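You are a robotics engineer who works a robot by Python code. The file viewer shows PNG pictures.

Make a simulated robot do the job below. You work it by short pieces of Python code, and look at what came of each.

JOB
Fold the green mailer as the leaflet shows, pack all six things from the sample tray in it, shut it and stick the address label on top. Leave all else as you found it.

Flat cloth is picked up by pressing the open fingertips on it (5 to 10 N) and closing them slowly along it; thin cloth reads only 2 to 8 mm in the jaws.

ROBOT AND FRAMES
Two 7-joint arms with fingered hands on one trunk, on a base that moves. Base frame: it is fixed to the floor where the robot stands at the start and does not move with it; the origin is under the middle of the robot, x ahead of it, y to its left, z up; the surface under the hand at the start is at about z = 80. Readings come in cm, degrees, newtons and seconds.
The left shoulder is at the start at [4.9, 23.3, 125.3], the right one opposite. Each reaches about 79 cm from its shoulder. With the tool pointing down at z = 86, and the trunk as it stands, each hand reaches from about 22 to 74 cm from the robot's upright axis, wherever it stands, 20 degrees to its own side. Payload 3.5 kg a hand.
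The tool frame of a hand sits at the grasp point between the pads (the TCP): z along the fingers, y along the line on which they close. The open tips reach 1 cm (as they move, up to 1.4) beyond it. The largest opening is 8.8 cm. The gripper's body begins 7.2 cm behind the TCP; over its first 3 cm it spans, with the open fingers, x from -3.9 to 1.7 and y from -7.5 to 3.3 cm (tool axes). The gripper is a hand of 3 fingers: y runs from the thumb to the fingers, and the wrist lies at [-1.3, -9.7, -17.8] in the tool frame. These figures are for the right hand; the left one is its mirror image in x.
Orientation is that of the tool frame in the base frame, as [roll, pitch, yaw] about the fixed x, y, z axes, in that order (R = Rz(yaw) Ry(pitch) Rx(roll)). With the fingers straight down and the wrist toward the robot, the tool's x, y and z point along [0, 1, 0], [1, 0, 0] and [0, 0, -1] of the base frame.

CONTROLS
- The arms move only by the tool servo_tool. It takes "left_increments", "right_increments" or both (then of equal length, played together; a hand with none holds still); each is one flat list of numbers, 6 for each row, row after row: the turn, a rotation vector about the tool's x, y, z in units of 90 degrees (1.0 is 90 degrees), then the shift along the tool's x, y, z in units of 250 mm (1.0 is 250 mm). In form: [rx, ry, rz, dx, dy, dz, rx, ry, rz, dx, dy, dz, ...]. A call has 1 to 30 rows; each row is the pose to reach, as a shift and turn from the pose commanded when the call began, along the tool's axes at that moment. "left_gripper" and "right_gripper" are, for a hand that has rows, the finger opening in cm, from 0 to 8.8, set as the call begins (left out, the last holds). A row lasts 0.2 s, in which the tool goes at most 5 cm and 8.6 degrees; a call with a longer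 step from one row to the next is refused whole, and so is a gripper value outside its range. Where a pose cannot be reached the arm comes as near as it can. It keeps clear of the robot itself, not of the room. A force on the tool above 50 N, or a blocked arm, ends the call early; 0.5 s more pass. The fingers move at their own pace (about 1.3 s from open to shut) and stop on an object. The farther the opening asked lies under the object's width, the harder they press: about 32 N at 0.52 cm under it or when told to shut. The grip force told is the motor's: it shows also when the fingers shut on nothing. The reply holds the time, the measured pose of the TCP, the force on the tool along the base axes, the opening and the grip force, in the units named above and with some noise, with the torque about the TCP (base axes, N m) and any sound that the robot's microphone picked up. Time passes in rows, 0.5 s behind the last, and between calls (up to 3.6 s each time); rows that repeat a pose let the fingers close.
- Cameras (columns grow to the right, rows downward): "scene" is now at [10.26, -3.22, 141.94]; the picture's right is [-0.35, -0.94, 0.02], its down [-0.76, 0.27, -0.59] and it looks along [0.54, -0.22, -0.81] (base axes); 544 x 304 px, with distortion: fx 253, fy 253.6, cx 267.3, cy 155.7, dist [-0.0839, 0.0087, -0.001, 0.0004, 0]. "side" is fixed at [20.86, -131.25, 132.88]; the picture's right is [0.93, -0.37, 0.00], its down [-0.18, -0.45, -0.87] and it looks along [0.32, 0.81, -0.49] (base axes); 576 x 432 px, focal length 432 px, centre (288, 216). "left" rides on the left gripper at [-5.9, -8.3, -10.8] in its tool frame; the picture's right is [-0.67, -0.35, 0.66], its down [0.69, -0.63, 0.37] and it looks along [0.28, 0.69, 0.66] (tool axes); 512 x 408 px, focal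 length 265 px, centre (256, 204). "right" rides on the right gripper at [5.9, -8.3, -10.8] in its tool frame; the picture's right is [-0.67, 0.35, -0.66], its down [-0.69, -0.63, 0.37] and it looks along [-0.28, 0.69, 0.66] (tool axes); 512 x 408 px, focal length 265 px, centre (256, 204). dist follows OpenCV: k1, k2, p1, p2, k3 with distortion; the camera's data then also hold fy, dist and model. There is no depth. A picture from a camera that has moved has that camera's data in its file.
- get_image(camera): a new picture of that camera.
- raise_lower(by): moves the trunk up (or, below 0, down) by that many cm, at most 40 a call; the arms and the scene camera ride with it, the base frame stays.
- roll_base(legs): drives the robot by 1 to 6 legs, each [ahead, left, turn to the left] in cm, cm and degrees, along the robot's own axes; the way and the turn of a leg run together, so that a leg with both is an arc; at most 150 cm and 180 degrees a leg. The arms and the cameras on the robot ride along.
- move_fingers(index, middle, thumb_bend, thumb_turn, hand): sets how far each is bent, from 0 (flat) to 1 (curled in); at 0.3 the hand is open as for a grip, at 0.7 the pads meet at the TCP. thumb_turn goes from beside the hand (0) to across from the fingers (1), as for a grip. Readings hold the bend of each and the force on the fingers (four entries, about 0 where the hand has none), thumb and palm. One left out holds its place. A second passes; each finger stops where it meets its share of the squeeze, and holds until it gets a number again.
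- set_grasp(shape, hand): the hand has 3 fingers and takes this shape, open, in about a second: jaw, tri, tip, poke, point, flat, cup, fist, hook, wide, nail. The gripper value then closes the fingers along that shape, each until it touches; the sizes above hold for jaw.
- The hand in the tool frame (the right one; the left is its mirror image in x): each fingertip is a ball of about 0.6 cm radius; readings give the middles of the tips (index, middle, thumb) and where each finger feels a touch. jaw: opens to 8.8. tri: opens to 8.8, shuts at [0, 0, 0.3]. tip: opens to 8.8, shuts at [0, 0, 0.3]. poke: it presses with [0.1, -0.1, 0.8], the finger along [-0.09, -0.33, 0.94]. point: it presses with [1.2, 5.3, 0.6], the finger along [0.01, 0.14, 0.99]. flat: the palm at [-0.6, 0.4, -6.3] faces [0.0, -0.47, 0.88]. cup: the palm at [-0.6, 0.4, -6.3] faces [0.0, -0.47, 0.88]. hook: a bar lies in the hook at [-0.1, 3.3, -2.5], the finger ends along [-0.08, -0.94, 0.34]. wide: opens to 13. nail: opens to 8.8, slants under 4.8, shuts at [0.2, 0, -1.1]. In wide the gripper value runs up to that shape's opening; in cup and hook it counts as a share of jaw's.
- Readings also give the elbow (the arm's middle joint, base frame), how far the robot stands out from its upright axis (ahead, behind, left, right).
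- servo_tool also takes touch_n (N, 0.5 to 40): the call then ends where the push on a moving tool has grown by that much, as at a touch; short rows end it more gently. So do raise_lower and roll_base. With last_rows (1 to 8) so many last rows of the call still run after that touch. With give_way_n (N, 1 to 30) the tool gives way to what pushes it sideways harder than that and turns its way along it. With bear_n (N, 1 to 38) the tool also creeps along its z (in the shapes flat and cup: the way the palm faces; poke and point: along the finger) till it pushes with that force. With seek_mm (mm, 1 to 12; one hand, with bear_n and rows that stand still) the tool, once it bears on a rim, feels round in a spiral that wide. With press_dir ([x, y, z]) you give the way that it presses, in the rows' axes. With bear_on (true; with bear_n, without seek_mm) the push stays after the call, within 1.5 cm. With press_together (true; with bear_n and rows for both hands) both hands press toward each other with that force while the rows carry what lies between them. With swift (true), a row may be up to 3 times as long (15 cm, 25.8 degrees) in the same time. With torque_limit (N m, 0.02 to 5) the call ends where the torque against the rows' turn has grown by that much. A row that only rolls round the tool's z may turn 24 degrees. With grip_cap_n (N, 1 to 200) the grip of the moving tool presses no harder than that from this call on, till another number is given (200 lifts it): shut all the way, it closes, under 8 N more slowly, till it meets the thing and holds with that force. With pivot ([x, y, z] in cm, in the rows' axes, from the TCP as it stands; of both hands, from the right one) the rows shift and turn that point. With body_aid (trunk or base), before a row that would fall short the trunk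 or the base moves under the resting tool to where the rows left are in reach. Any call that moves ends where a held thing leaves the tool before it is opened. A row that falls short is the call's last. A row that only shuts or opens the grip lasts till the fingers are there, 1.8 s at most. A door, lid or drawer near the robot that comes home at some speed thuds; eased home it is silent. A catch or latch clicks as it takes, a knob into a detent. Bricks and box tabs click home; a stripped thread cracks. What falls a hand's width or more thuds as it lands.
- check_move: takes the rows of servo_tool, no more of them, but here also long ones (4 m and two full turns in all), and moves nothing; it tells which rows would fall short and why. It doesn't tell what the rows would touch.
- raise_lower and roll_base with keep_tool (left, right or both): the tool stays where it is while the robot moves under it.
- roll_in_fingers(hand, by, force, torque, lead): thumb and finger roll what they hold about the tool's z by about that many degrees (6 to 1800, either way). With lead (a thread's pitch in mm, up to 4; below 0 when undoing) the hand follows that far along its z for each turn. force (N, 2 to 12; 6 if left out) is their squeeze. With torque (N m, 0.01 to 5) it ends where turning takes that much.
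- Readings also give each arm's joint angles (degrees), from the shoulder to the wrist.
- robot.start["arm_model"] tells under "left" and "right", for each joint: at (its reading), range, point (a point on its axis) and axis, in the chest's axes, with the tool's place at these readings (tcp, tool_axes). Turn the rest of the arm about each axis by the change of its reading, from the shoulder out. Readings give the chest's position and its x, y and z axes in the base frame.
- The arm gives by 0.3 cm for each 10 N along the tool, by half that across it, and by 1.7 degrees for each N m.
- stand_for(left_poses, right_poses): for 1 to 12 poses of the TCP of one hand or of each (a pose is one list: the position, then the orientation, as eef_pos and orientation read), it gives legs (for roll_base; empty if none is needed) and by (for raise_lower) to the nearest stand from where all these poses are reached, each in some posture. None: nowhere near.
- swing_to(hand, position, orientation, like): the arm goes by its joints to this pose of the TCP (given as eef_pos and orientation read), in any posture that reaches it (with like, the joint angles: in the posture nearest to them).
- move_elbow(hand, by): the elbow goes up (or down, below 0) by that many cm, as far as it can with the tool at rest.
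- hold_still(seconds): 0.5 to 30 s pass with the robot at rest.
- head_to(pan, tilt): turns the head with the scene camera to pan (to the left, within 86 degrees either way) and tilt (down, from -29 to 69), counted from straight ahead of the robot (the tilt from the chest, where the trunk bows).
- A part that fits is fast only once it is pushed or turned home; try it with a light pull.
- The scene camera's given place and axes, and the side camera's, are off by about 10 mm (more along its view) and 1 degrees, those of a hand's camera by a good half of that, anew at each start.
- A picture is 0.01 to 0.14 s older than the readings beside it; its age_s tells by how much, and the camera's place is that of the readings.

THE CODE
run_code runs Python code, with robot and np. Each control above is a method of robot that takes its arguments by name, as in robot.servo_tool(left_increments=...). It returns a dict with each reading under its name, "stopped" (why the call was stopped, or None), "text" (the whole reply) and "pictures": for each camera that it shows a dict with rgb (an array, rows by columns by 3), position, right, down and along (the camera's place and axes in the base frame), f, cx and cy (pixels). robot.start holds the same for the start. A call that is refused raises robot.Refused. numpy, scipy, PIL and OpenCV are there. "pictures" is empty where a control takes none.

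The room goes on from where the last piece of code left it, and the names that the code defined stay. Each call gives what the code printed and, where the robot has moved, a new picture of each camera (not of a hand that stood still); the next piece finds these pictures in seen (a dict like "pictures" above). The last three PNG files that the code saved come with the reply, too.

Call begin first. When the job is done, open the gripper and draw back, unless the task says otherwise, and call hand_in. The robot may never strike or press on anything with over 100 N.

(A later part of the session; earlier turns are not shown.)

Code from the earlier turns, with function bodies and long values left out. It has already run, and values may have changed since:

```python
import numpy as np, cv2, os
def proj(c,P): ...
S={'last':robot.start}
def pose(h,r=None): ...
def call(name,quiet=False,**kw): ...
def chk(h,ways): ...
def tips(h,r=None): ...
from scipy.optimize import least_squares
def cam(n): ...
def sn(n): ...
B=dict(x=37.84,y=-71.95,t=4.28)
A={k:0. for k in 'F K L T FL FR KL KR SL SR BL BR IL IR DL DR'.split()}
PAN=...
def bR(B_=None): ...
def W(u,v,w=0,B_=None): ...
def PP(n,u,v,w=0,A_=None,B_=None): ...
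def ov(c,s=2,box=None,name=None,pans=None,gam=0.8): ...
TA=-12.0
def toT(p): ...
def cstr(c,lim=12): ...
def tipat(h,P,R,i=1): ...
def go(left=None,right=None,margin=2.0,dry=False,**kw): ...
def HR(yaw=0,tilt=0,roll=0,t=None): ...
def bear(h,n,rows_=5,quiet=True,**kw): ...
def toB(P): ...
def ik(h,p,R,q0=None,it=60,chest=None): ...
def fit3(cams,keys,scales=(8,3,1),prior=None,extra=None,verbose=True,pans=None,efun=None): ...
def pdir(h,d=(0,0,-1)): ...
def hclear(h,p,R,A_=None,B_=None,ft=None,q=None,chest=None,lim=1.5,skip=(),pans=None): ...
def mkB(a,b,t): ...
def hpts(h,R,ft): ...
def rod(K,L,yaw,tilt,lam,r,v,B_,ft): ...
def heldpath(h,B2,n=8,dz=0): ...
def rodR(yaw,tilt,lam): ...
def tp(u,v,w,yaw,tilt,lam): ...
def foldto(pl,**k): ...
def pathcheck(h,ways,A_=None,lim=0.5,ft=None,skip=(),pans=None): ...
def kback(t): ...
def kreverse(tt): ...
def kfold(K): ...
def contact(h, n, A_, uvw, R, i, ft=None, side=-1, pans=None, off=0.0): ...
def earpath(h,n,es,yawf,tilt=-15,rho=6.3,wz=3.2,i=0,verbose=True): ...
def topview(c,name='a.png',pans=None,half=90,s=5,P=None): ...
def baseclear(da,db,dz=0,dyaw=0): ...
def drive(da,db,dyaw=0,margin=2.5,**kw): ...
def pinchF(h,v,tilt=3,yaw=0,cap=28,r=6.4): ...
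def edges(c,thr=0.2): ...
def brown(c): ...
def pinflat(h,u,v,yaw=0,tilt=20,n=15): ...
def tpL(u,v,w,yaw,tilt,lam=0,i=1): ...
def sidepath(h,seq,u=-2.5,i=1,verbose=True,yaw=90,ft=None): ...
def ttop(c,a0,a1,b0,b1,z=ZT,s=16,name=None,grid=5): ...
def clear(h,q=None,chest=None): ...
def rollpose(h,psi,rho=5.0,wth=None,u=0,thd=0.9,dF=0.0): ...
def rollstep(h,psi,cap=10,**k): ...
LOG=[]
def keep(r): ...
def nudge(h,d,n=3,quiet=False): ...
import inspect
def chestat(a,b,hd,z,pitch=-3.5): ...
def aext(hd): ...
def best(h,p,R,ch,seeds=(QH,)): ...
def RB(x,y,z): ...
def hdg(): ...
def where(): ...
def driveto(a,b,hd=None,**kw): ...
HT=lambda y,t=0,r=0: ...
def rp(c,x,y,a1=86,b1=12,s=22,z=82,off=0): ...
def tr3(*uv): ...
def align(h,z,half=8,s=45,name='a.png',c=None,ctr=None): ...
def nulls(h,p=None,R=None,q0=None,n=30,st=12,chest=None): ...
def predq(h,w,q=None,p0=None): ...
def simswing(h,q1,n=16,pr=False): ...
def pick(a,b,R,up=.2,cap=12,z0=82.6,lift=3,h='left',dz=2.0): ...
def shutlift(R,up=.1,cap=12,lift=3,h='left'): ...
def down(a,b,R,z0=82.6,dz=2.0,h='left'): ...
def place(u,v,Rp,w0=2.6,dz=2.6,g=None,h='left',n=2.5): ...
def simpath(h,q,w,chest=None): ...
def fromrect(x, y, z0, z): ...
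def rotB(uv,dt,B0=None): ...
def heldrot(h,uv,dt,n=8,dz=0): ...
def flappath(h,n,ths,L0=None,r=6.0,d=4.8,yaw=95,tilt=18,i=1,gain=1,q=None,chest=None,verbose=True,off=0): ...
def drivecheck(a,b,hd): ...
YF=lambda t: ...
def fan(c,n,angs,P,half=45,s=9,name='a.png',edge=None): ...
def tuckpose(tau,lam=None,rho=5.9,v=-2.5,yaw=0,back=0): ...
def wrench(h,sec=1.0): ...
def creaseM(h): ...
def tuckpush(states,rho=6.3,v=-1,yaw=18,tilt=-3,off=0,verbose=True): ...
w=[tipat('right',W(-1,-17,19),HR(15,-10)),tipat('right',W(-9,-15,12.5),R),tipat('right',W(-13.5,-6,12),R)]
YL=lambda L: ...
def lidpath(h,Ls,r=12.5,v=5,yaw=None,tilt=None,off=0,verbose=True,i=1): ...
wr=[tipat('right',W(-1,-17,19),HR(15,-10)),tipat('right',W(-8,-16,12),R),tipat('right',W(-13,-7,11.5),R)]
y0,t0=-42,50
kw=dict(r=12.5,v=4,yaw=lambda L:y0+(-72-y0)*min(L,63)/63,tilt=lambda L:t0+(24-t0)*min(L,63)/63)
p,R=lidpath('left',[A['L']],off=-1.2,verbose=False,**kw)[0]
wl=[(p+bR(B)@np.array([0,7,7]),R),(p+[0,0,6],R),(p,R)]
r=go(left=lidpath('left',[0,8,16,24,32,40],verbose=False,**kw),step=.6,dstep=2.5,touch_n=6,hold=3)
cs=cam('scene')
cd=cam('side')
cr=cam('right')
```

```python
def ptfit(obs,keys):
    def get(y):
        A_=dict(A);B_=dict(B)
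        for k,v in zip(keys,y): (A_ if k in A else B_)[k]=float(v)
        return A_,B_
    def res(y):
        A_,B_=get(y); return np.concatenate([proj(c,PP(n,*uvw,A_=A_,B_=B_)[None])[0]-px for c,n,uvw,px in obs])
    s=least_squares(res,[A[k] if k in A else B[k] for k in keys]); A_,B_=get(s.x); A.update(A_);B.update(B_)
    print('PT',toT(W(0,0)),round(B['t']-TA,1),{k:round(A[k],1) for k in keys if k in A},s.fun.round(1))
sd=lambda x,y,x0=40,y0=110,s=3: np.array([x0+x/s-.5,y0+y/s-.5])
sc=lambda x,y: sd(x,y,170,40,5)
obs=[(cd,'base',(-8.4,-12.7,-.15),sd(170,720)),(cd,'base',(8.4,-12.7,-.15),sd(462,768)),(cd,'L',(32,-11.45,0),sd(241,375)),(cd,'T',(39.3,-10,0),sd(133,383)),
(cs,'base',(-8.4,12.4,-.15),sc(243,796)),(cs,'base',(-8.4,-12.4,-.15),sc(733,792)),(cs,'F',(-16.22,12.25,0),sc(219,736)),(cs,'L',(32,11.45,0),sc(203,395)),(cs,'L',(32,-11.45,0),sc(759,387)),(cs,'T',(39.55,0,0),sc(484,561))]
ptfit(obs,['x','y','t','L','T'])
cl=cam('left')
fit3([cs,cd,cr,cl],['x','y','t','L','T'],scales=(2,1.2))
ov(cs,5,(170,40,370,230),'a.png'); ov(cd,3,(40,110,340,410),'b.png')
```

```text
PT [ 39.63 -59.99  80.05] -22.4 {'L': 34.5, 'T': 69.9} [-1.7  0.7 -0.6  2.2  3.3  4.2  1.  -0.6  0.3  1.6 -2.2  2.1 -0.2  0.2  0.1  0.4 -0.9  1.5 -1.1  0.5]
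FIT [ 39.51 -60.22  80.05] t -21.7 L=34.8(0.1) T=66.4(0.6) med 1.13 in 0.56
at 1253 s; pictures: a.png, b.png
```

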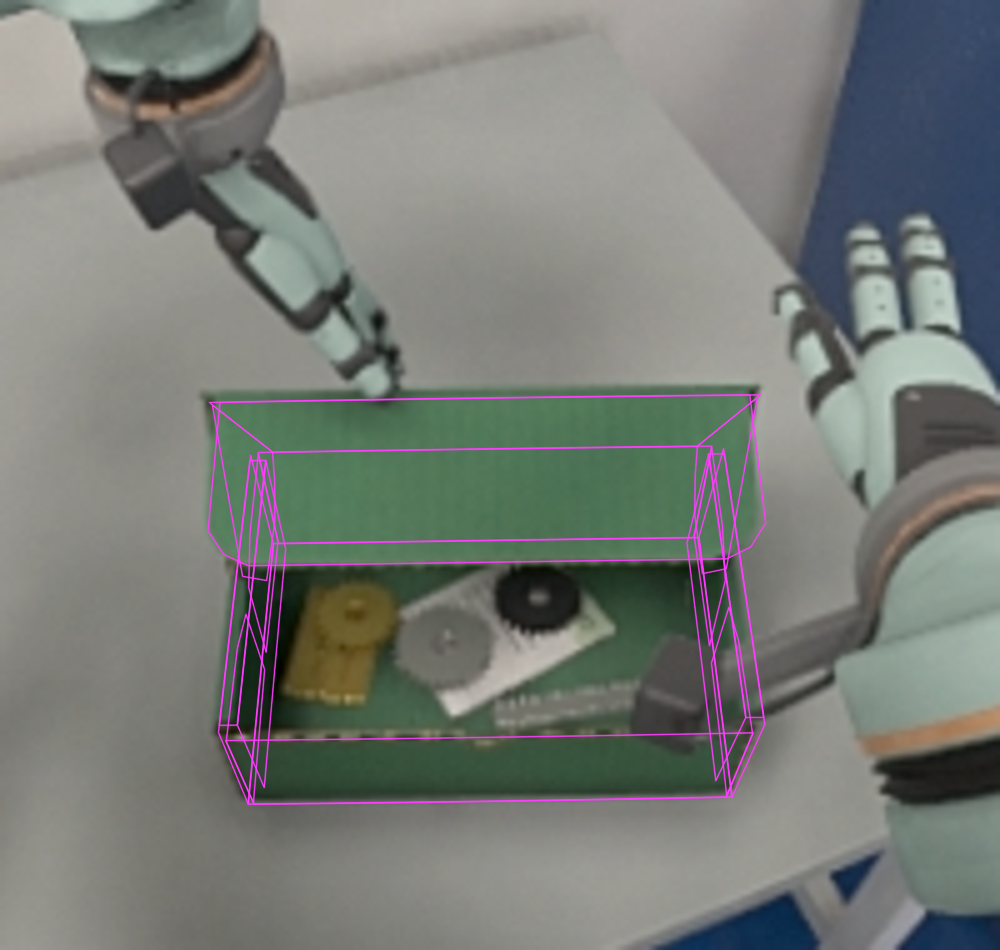

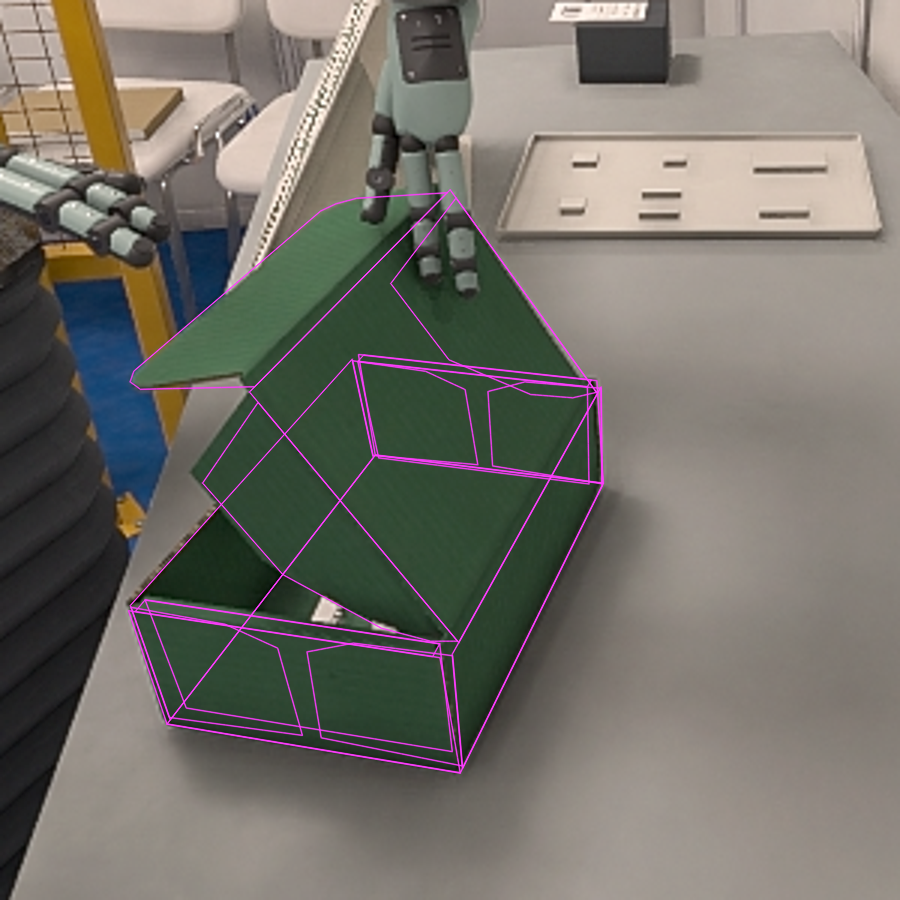

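```python
PAN['L']=('K',(16.2,0),(0,-1,0),[(16.2,-11.45),(32.4,-11.45),(32.4,11.45),(16.2,11.45)])
PAN['T']=('L',(32.4,0),(0,-1,0),[(32.4,-11),(38.3,-11),(39.35,-10.3),(39.85,-9.3),(39.85,9.3),(39.35,10.3),(38.3,11),(32.4,11)])
for n,s in(('DL',1),('DR',-1)): PAN[n]=PAN[n][:3]+([(16.4,s*11.45),(16.9,s*13.05),(18.5,s*15.35),(23.2,s*18.6),(29.4,s*18.6),(31.9,s*11.45)],)
A['T']=70; fit3([cs,cd,cr,cl],['x','y','t','L','T','K'],scales=(2,1.2))
R=HR(18,-3); wr=[tipat('right',W(-3,-18,19),HR(15,-10)),tipat('right',W(-9,-16,12),R),tipat('right',W(-13.5,-8,10.5),R)]; print(pathcheck('right',wr,lim=1.5),go(right=wr,dry=True))
go(right=wr)
r=go(left=lidpath('left',[42,50,56],verbose=False,**kw),step=.6,dstep=2.5,touch_n=6,hold=3); print(r.get('left_touch'))
A['L']=55; cs=cam('scene');cd=cam('side');cr=cam('right');cl=cam('left')
fit3([cs,cd,cr,cl],['x','y','t','L','T'],scales=(4,2,1.2))
ov(cr,2,None,'a.png'); ov(cd,4,(60,190,260,390),'b.png')
```

```text
FIT [ 39.45 -60.4   80.05] t -21.6 L=28.3(0.3) T=77.3(0.4) K=91.1(0.3) med 0.73 in 0.69
DRY right ikerr 0.1 [-33 -19 -29 141  19 -93  -4]  mutual 17.9
{} []
R T [ 15.25 -61.26  88.41] box [-22.18  -9.72   8.36] F [-0.1, -0.5, -0.7] w 0.01 ff [0.1, 0.0, 0.0, 0.1, 0.0, 0.1] j [-3, 21, -44, 143, 27, -102, 52] 
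L T [ 38.5  -47.44  98.33] box [-5.66 11.7  18.28] F [1.22, -0.59, 0.66] w 0.0 ff [1.6, 0.0, 0.0, 0.0, 0.0, 0.0] j [77, 64, -74, 119, 109, -85, 39] 
[[-1.24, 8.16, -1.72], None, None]
FIT [ 39.54 -60.23  80.05] t -21.6 L=55.0(0.1) T=74.3(0.3) med 0.44 in 0.88
at 1260 s; pictures: scene, right, left, side, a.png, b.png
```

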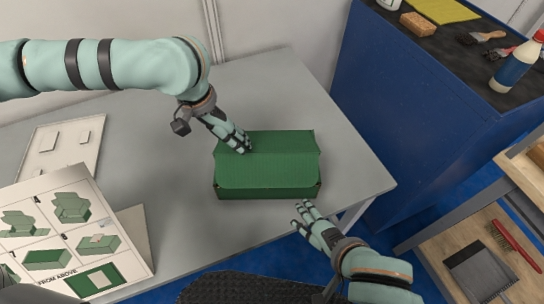

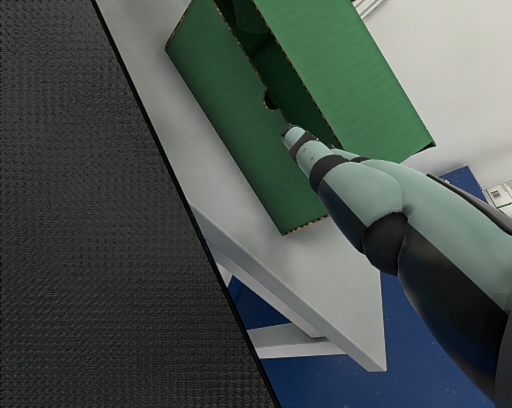

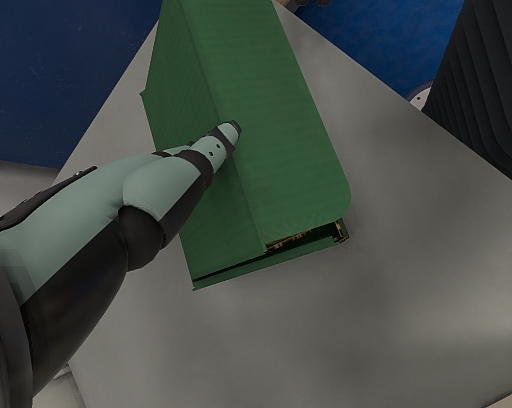

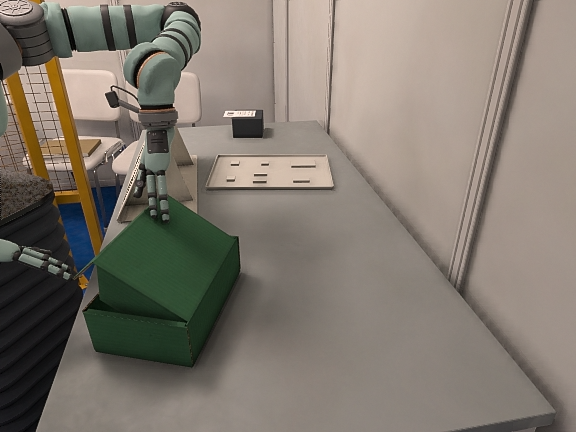

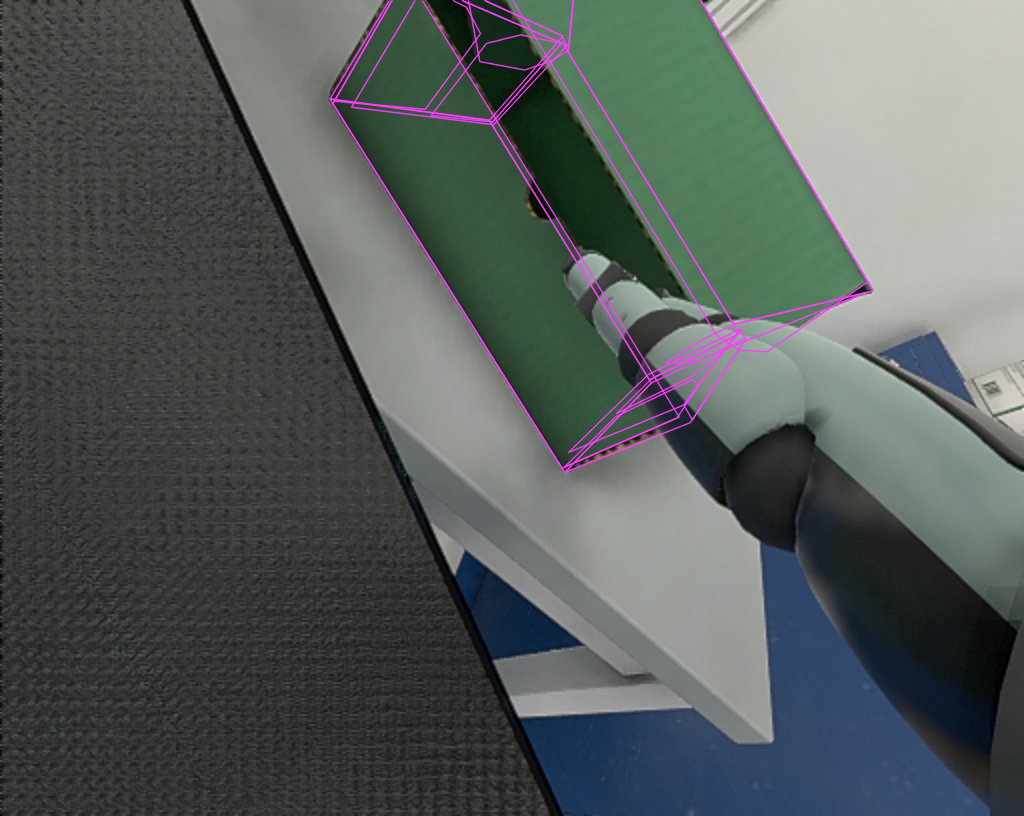

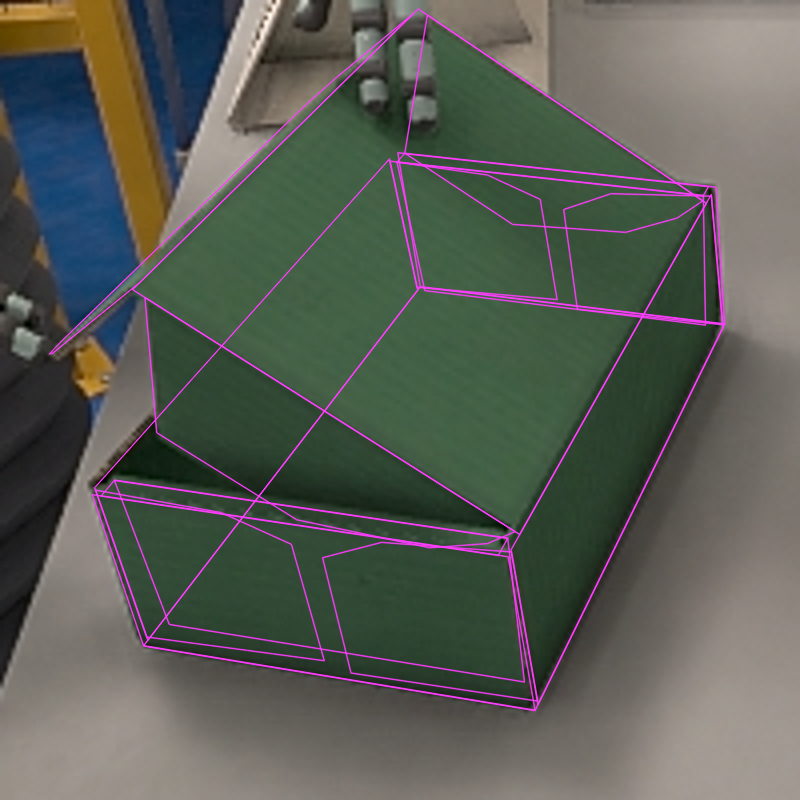

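```python
def tuckpush(states,rho=5.9,v=-.5,yaw=25,tilt=0,off=0,verbose=True):
    out=[];q=None;h='right'
    for L,t in states:
        A_=dict(A,L=L,T=t); R=HR(yaw,tilt); p,R,info=contact(h,'T',A_,(32.4+rho,v),R,1,off=off); out.append((p,R))
        if verbose:
            q,er=ik(h,p,R,q);print(L,t,*info,toB(p+R@np.array(S['last'][h+'_fingertips'][1])).round(1),'tip',toB(PP('T',39.85,0,0,A_)).round(1),q.astype(int),'%.1f'%er,cstr(clear(h,q),6),{k:v for k,v in hclear(h,p,R,A_,q=q,lim=0.8).items() if not k.startswith('T/')})
    return out
print(toB(PP('F',-16.22,0)),toB(PP('L',16.2,0)))
tuckpush([(59,74),(59,85),(59,97),(59,108),(65,108)])
w=tuckpush([(59,74)],off=-1.2,verbose=False); p,R=w[0]; w=[(p+bR(B)@np.array([-1.5,-1.5,.3]),R),(p,R)]
print(pathcheck('right',w,dict(A,L=59),lim=.8),go(right=w,dry=True)); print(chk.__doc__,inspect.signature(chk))
```

```text
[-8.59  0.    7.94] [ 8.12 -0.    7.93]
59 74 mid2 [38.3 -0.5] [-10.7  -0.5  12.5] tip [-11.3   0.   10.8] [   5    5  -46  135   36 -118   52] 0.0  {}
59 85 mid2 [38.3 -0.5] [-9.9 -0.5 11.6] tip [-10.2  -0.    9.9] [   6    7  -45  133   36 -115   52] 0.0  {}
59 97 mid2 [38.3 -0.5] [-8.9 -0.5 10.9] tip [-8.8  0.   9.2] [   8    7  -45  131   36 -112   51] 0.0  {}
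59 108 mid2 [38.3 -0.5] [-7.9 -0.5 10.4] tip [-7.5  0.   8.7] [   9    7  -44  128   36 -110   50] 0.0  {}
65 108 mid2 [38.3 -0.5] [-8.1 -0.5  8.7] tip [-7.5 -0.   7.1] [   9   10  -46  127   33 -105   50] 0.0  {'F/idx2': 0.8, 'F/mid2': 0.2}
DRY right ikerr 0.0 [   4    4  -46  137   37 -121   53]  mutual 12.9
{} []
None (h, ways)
at 1260 s; pictures: none, as the robot has not moved
```

```python
r=go(left=lidpath('left',[59],verbose=False,**kw),step=.5,dstep=2,hold=2,quiet=True); A['L']=59
go(right=w,step=1.5)
r=go(right=tuckpush([(59,78),(59,86),(59,97),(59,108)],verbose=False),step=.4,hold=3); print(r.get('right_touch'),r['left_finger forces'])
A['T']=106; cs=cam('scene');cd=cam('side');cr=cam('right');cl=cam('left')
fit3([cs,cd,cr,cl],['x','y','t','L','T','K','F'],scales=(4,2,1.2)); print(toB(PP('T',39.85,0)),toB(PP('F',-16.22,0)),toB(tips('right')))
ov(cl,2,None,'a.png',pans=()); ov(cd,5,(60,220,220,380),'b.png',pans=()); ov(cr,2,None,'c.png',pans=())
```

```text
R T [ 19.75 -56.26  91.55] box [-19.86  -3.58  11.5 ] F [-1.2, 0.3, 0.6] w 0.01 ff [0.0, 0.1, 0.0, 0.1, 0.1, 0.0] j [9, 8, -48, 137, 40, -123, 60] 
R T [ 23.19 -57.42  88.7 ] box [-16.24  -3.4    8.65] F [-1.76, 0.85, 0.82] w 0.01 ff [0.0, 1.6, 0.0, 0.0, 0.0, 0.0] j [15, 13, -48, 129, 39, -111, 59] 
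[None, [-1.26, 9.28, -1.21], None] [0.0, 0.0, 0.0, 0.0, 0.0, 0.0]
FIT [ 40.05 -60.45  80.05] t -20.6 L=61.1(0.4) T=102.1(0.8) K=90.0(0.3) F=87.7(0.2) med 0.41 in 0.85
[-8.07 -0.    8.61] [-8.58 -0.    7.94] [[ -9.87   1.12  10.79]
 [ -8.66  -0.4    9.94]
 [-13.85   2.    12.61]]
at 1266 s; pictures: scene, right, left, side, a.png, b.png, c.png
```

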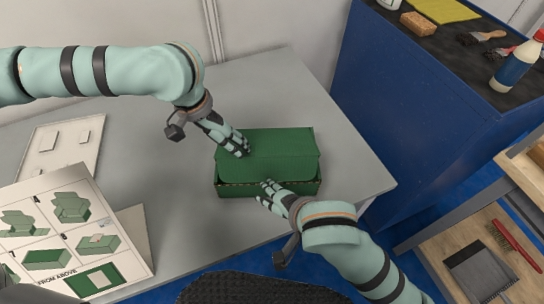

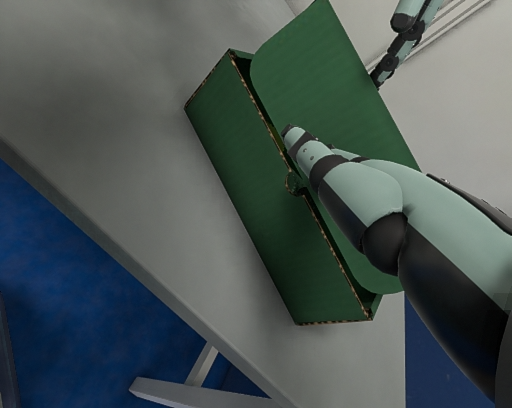

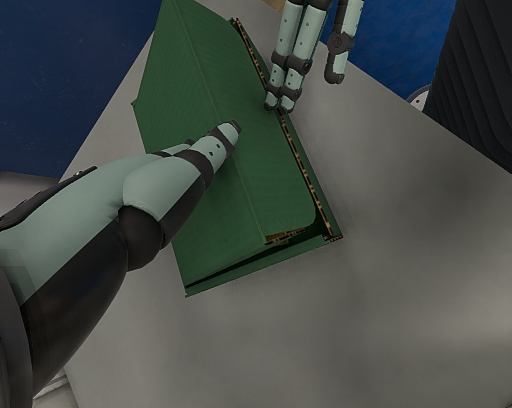

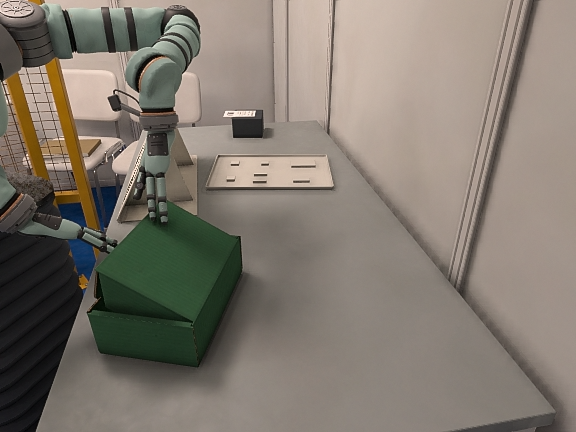

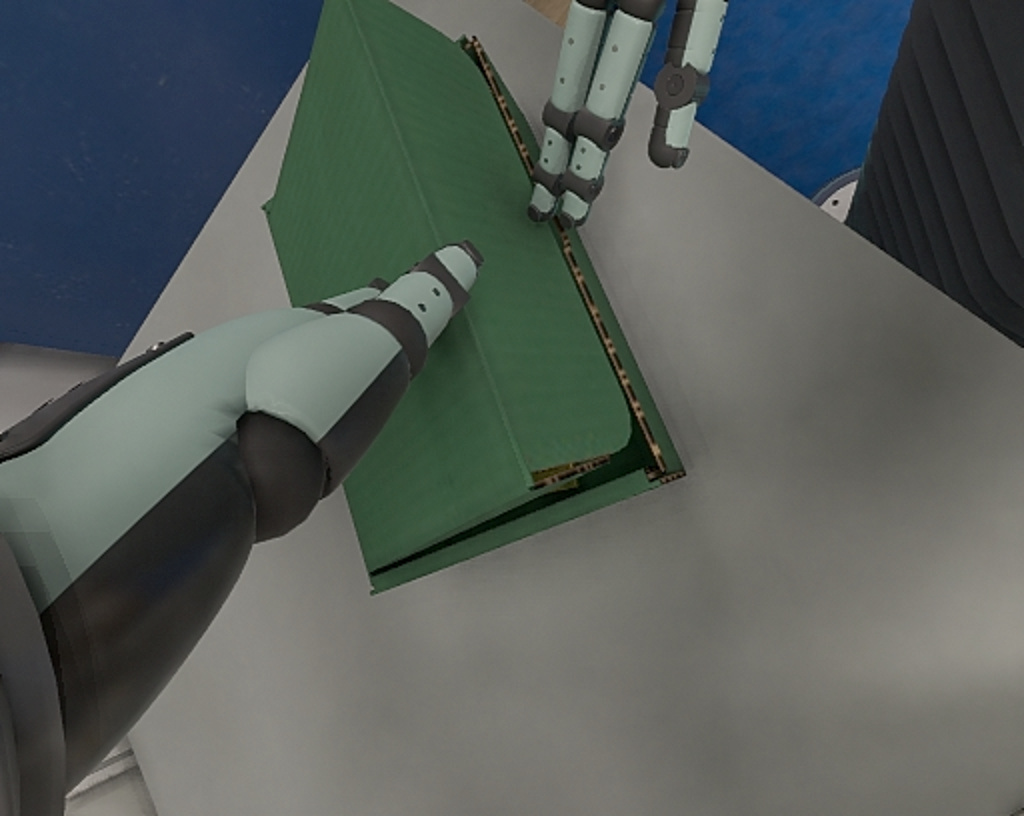

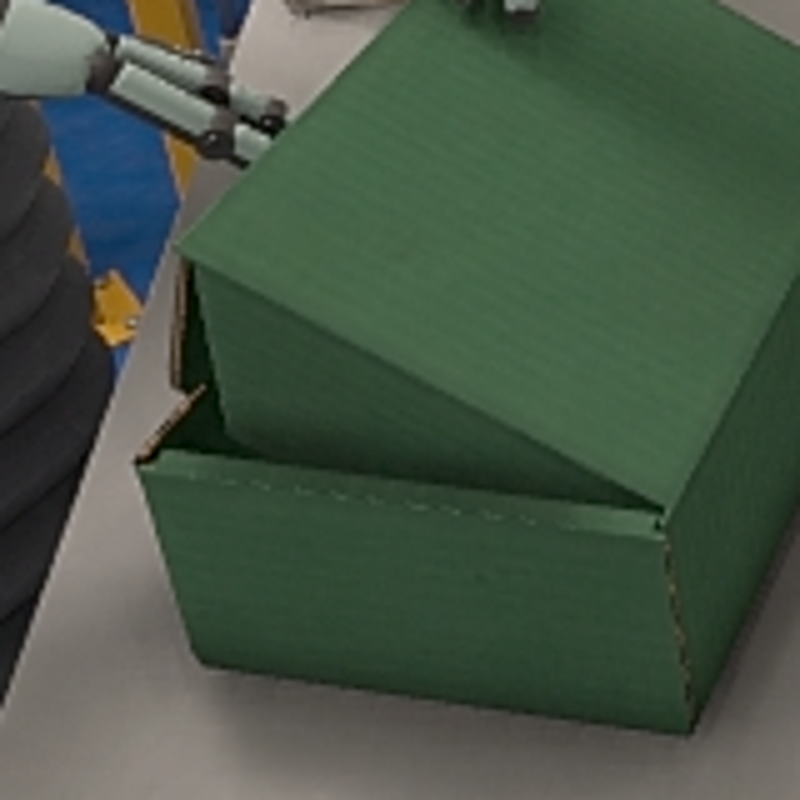

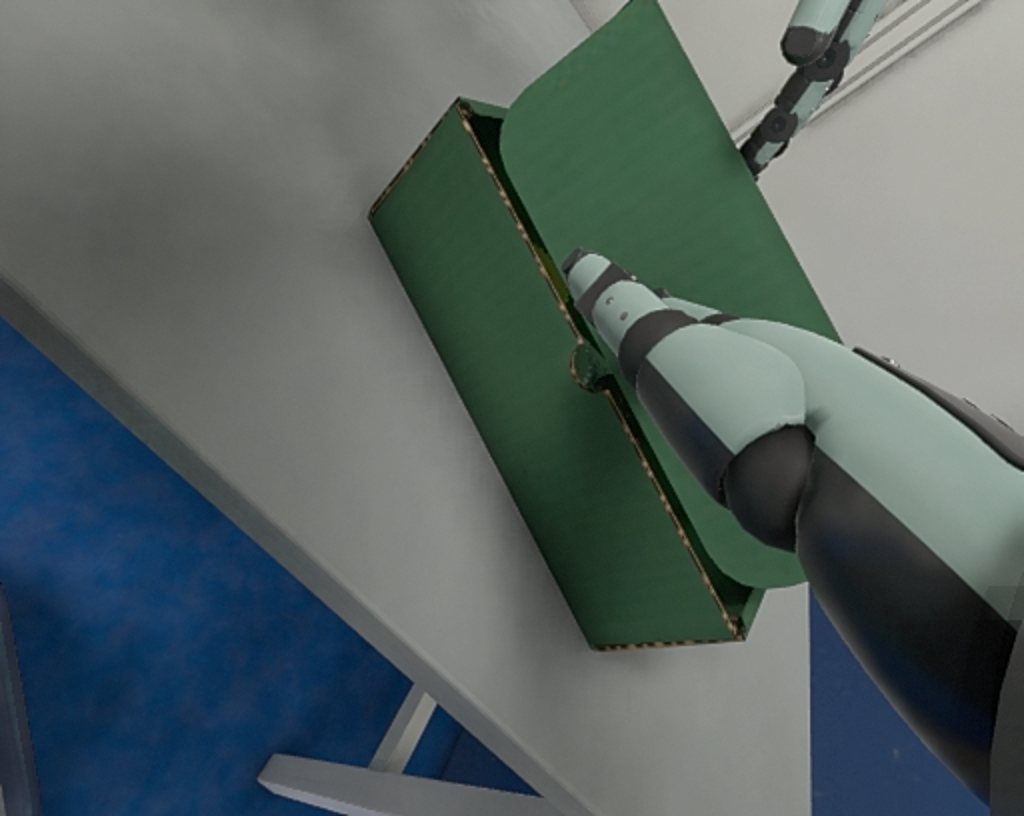

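```python
pr,Rr=pose('right'); bu=bR(B)@np.array([1.,0,0])
wl=lidpath('left',[62.5,66,70],verbose=False,**kw)
wr=[(pr+bu*.35+[0,0,-.1],Rr),(pr+bu*.45+[0,0,-.6],Rr),(pr+bu*.45+[0,0,-1.0],Rr)]
r=go(left=wl,right=wr,step=.3,dstep=2,touch_n=8,hold=3); print(r.get('right_touch'),r.get('left_touch'))
A['L']=69; cs=cam('scene');cd=cam('side');cr=cam('right');cl=cam('left')
fit3([cs,cd,cr,cl],['x','y','t','L','T','K','F'],scales=(4,2,1.2)); print(toB(PP('T',39.85,0)),toB(PP('F',-16.22,0)),toB(tips('right')))
ov(cl,2,None,'a.png',pans=()); ov(cd,5,(60,220,220,380),'b.png',pans=()); ov(cr,2,None,'c.png',pans=())
```

```text
L T [ 38.04 -46.64  95.1 ] box [-6.75 12.22 15.05] F [1.08, -0.96, 1.58] w 8.05 ff [1.3, 0.8, 0.1, 0.0, 0.1, 0.0] j [70, 65, -73, 122, 100, -79, 34] 
R T [ 23.51 -57.66  87.77] box [-16.46  -3.21   7.72] F [-2.32, 1.57, -0.78] w 0.01 ff [0.1, 3.3, 0.0, 0.0, 0.0, 0.1] j [15, 13, -49, 127, 38, -107, 58] 
[None, [-1.36, 9.57, -1.63], None] [[-1.21, 8.18, -1.57], [0.87, 9.07, -1.16], None]
FIT [ 40.34 -60.51  80.05] t -19.9 L=69.5(0.4) T=101.2(0.4) K=90.0(0.3) F=87.7(0.2) med 0.42 in 0.85
[-8.11  0.    6.27] [-8.59  0.    7.94] [[ -9.76   1.1    9.83]
 [ -8.32  -0.38   9.2 ]
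 [-13.72   2.04  11.67]]
at 1270 s; pictures: scene, right, left, side, a.png, b.png, c.png
```

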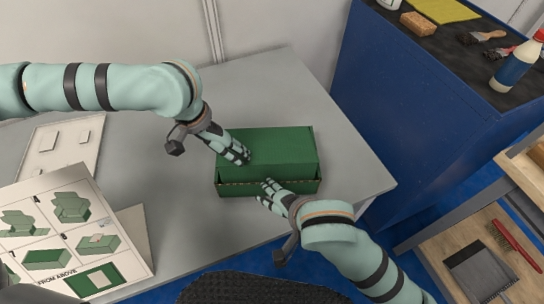

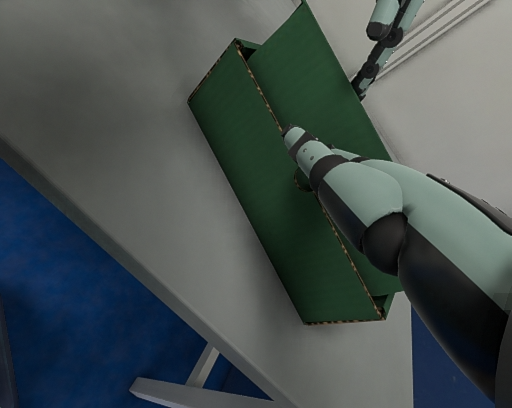

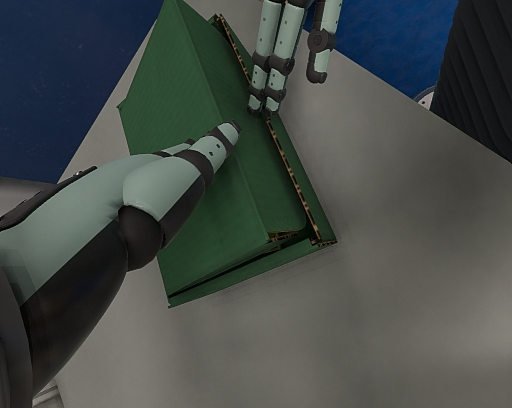

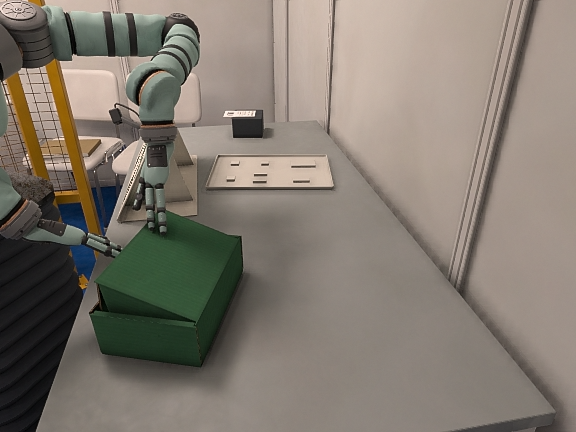

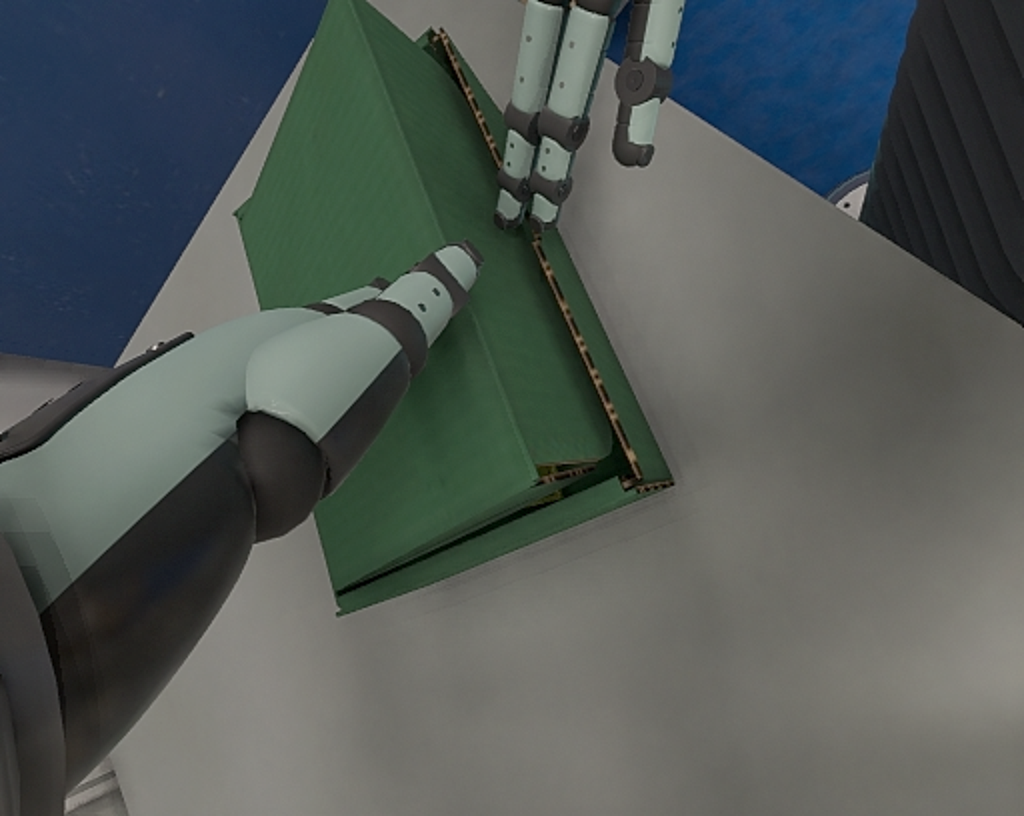

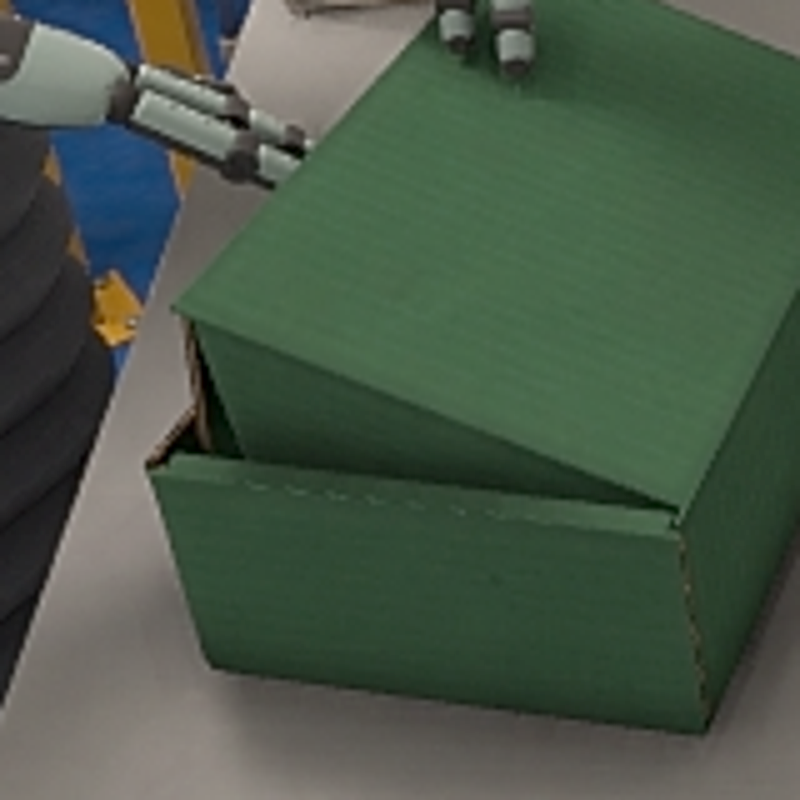

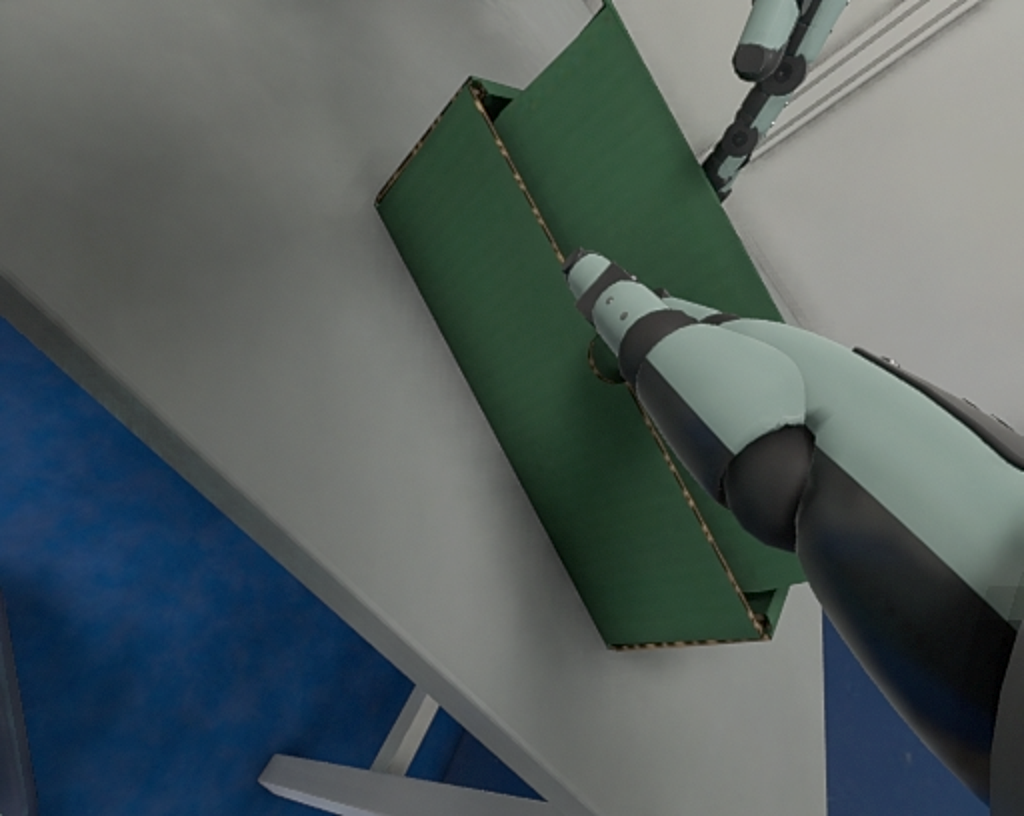

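```python
pr,Rr=pose('right'); go(right=(pr-bu*2+[0,0,.3],Rr),step=.5,quiet=True); print(S['last']['left_finger forces'])
wl=lidpath('left',[74,79,84,88,90,92],verbose=False,**kw); print(go(left=wl,dry=True))
for k,wp in enumerate(wl):
    r=go(left=wp,step=.3,dstep=2,touch_n=8,hold=1,quiet=True); print(k,toB(tips('left'))[1],r['left_finger forces'],r['stopped'] and r['stopped'][:90],[l for l in r['text'].split('\n') if 'ound' in l or 'click' in l])
    if r['stopped'] or sum(r['left_finger forces'])>12: break
A['L']=89; A['T']=90; cs=cam('scene');cd=cam('side');cr=cam('right');cl=cam('left')
fit3([cs,cd,cr,cl],['x','y','t','L','K','F'],scales=(3,1.2))
ov(cl,2,None,'a.png',pans=()); ov(cd,5,(70,220,270,380),'b.png',pans=()); ov(cr,2,None,'c.png',pans=())
```

```text
[0.3, 0.3, 0.0, 0.1, 0.0, 0.0]
DRY left ikerr 0.0 [ 64  62 -76 120  91 -76  35] leaflet:4.5(fore) mutual 9.4
[]
0 [-3.58  3.98 12.32] [0.1, 1.6, 0.0, 0.1, 0.0, 0.0] None []
1 [-3.84  3.88 11.31] [0.0, 1.7, 0.0, 0.0, 0.1, 0.1] None []
2 [-3.99  4.25  9.81] [0.1, 1.4, 0.0, 0.0, 0.1, 0.0] None []
3 [-4.35  4.09  8.89] [0.1, 1.2, 0.0, 0.0, 0.0, 0.1] None []
4 [-4.47  4.1   8.81] [0.0, 0.9, 0.1, 0.0, 0.0, 0.0] None []
5 [-4.1   4.04  8.46] [0.0, 3.4, 0.0, 0.0, 0.1, 0.1] None []
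FIT [ 40.38 -60.51  80.05] t -20.1 L=90.3(0.6) K=89.2(0.3) F=87.7(0.2) med 0.44 in 0.88
at 1279 s; pictures: scene, right, left, side, a.png, b.png, c.png
```

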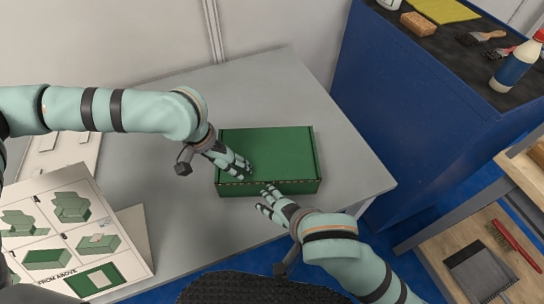

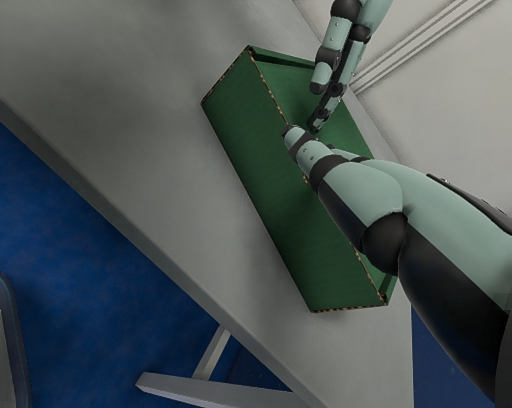

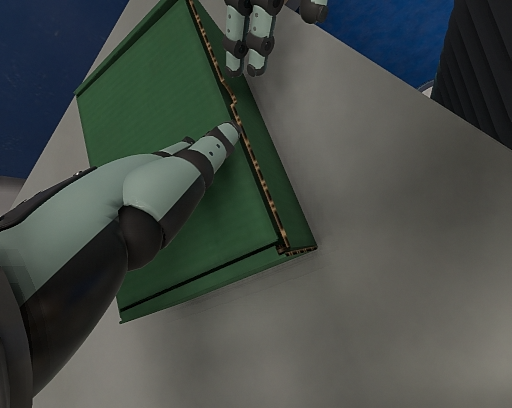

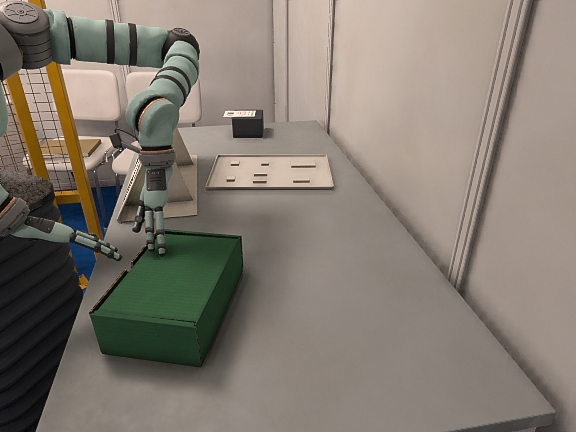

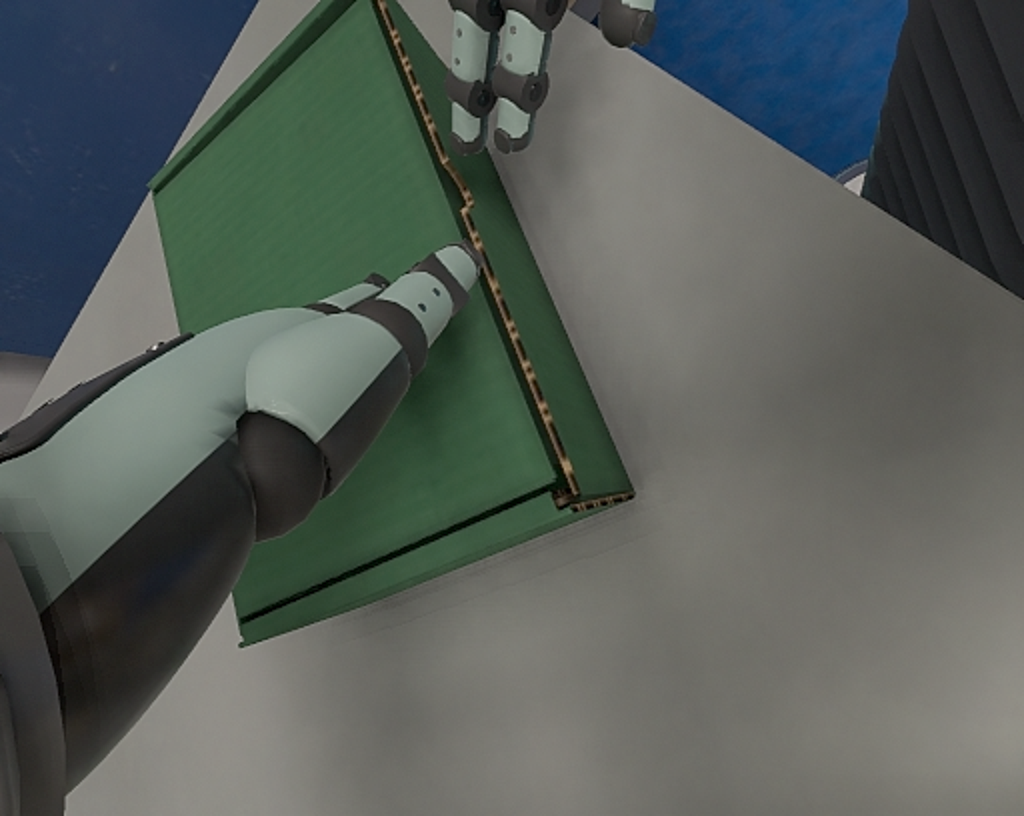

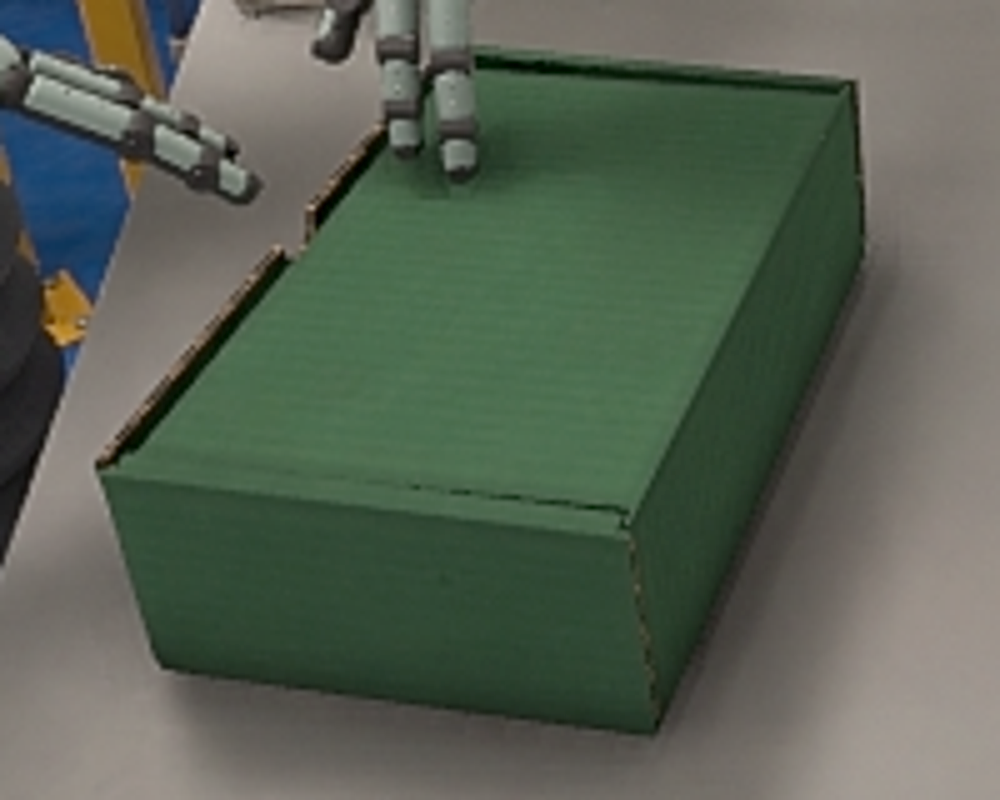

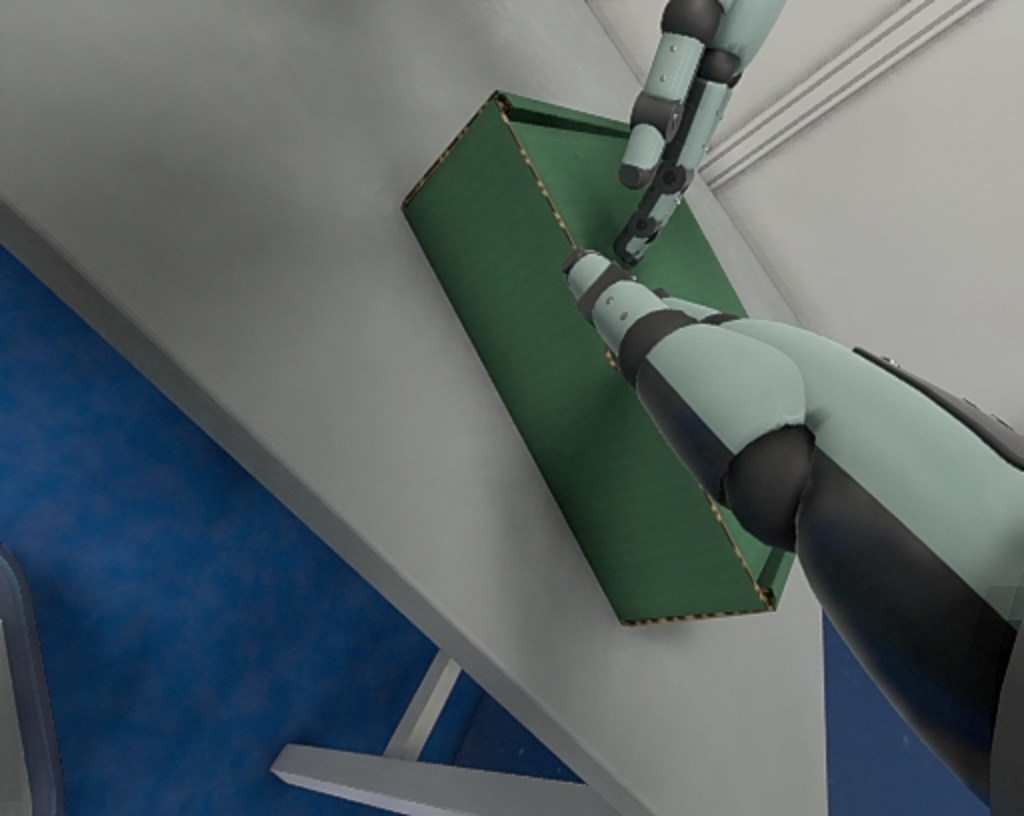

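```python
r=bear('left',6,10,press_dir=pdir('left')); print(r['left_finger forces'],toB(tips('left'))[1],LOG[-4:])
p,R=pose('left')
for dz in (.4,.8,1.5):
    r=go(left=(p+[0,0,dz],R),step=.2,hold=3,quiet=True); print(dz,r['left_finger forces'],toB(tips('left'))[1])
go(left=(p+[0,0,8],R),step=1,quiet=True); call('hold_still',quiet=True,seconds=3)
cs=cam('scene');cd=cam('side');cr=cam('right');cl=cam('left')
fit3([cs,cd,cr,cl],['x','y','t','L','K','F'],scales=(4,1.2))
ov(cd,5,(70,220,270,380),'b.png',pans=()); ov(cr,2,None,'c.png',pans=())
```

```text
[0.0, 4.7, 0.0, 0.0, 0.0, 0.1] [-4.25  4.    8.41] [(None, ['taken']), (None, ['taken']), (None, ['taken']), (750.9, ['heard: click, click'])]
0.4 [0.0, 1.6, 0.0, 0.0, 0.0, 0.0] [-4.19  4.18  8.43]
0.8 [0.0, 0.0, 0.0, 0.0, 0.0, 0.1] [-4.05  4.15  9.02]
1.5 [0.0, 0.0, 0.0, 0.0, 0.0, 0.0] [-4.32  4.02  9.69]
FIT [ 40.38 -60.5   80.05] t -20.0 L=88.9(0.8) K=89.4(0.4) F=87.7(0.2) med 0.42 in 0.92
at 1290 s; pictures: scene, left, side, b.png, c.png
```

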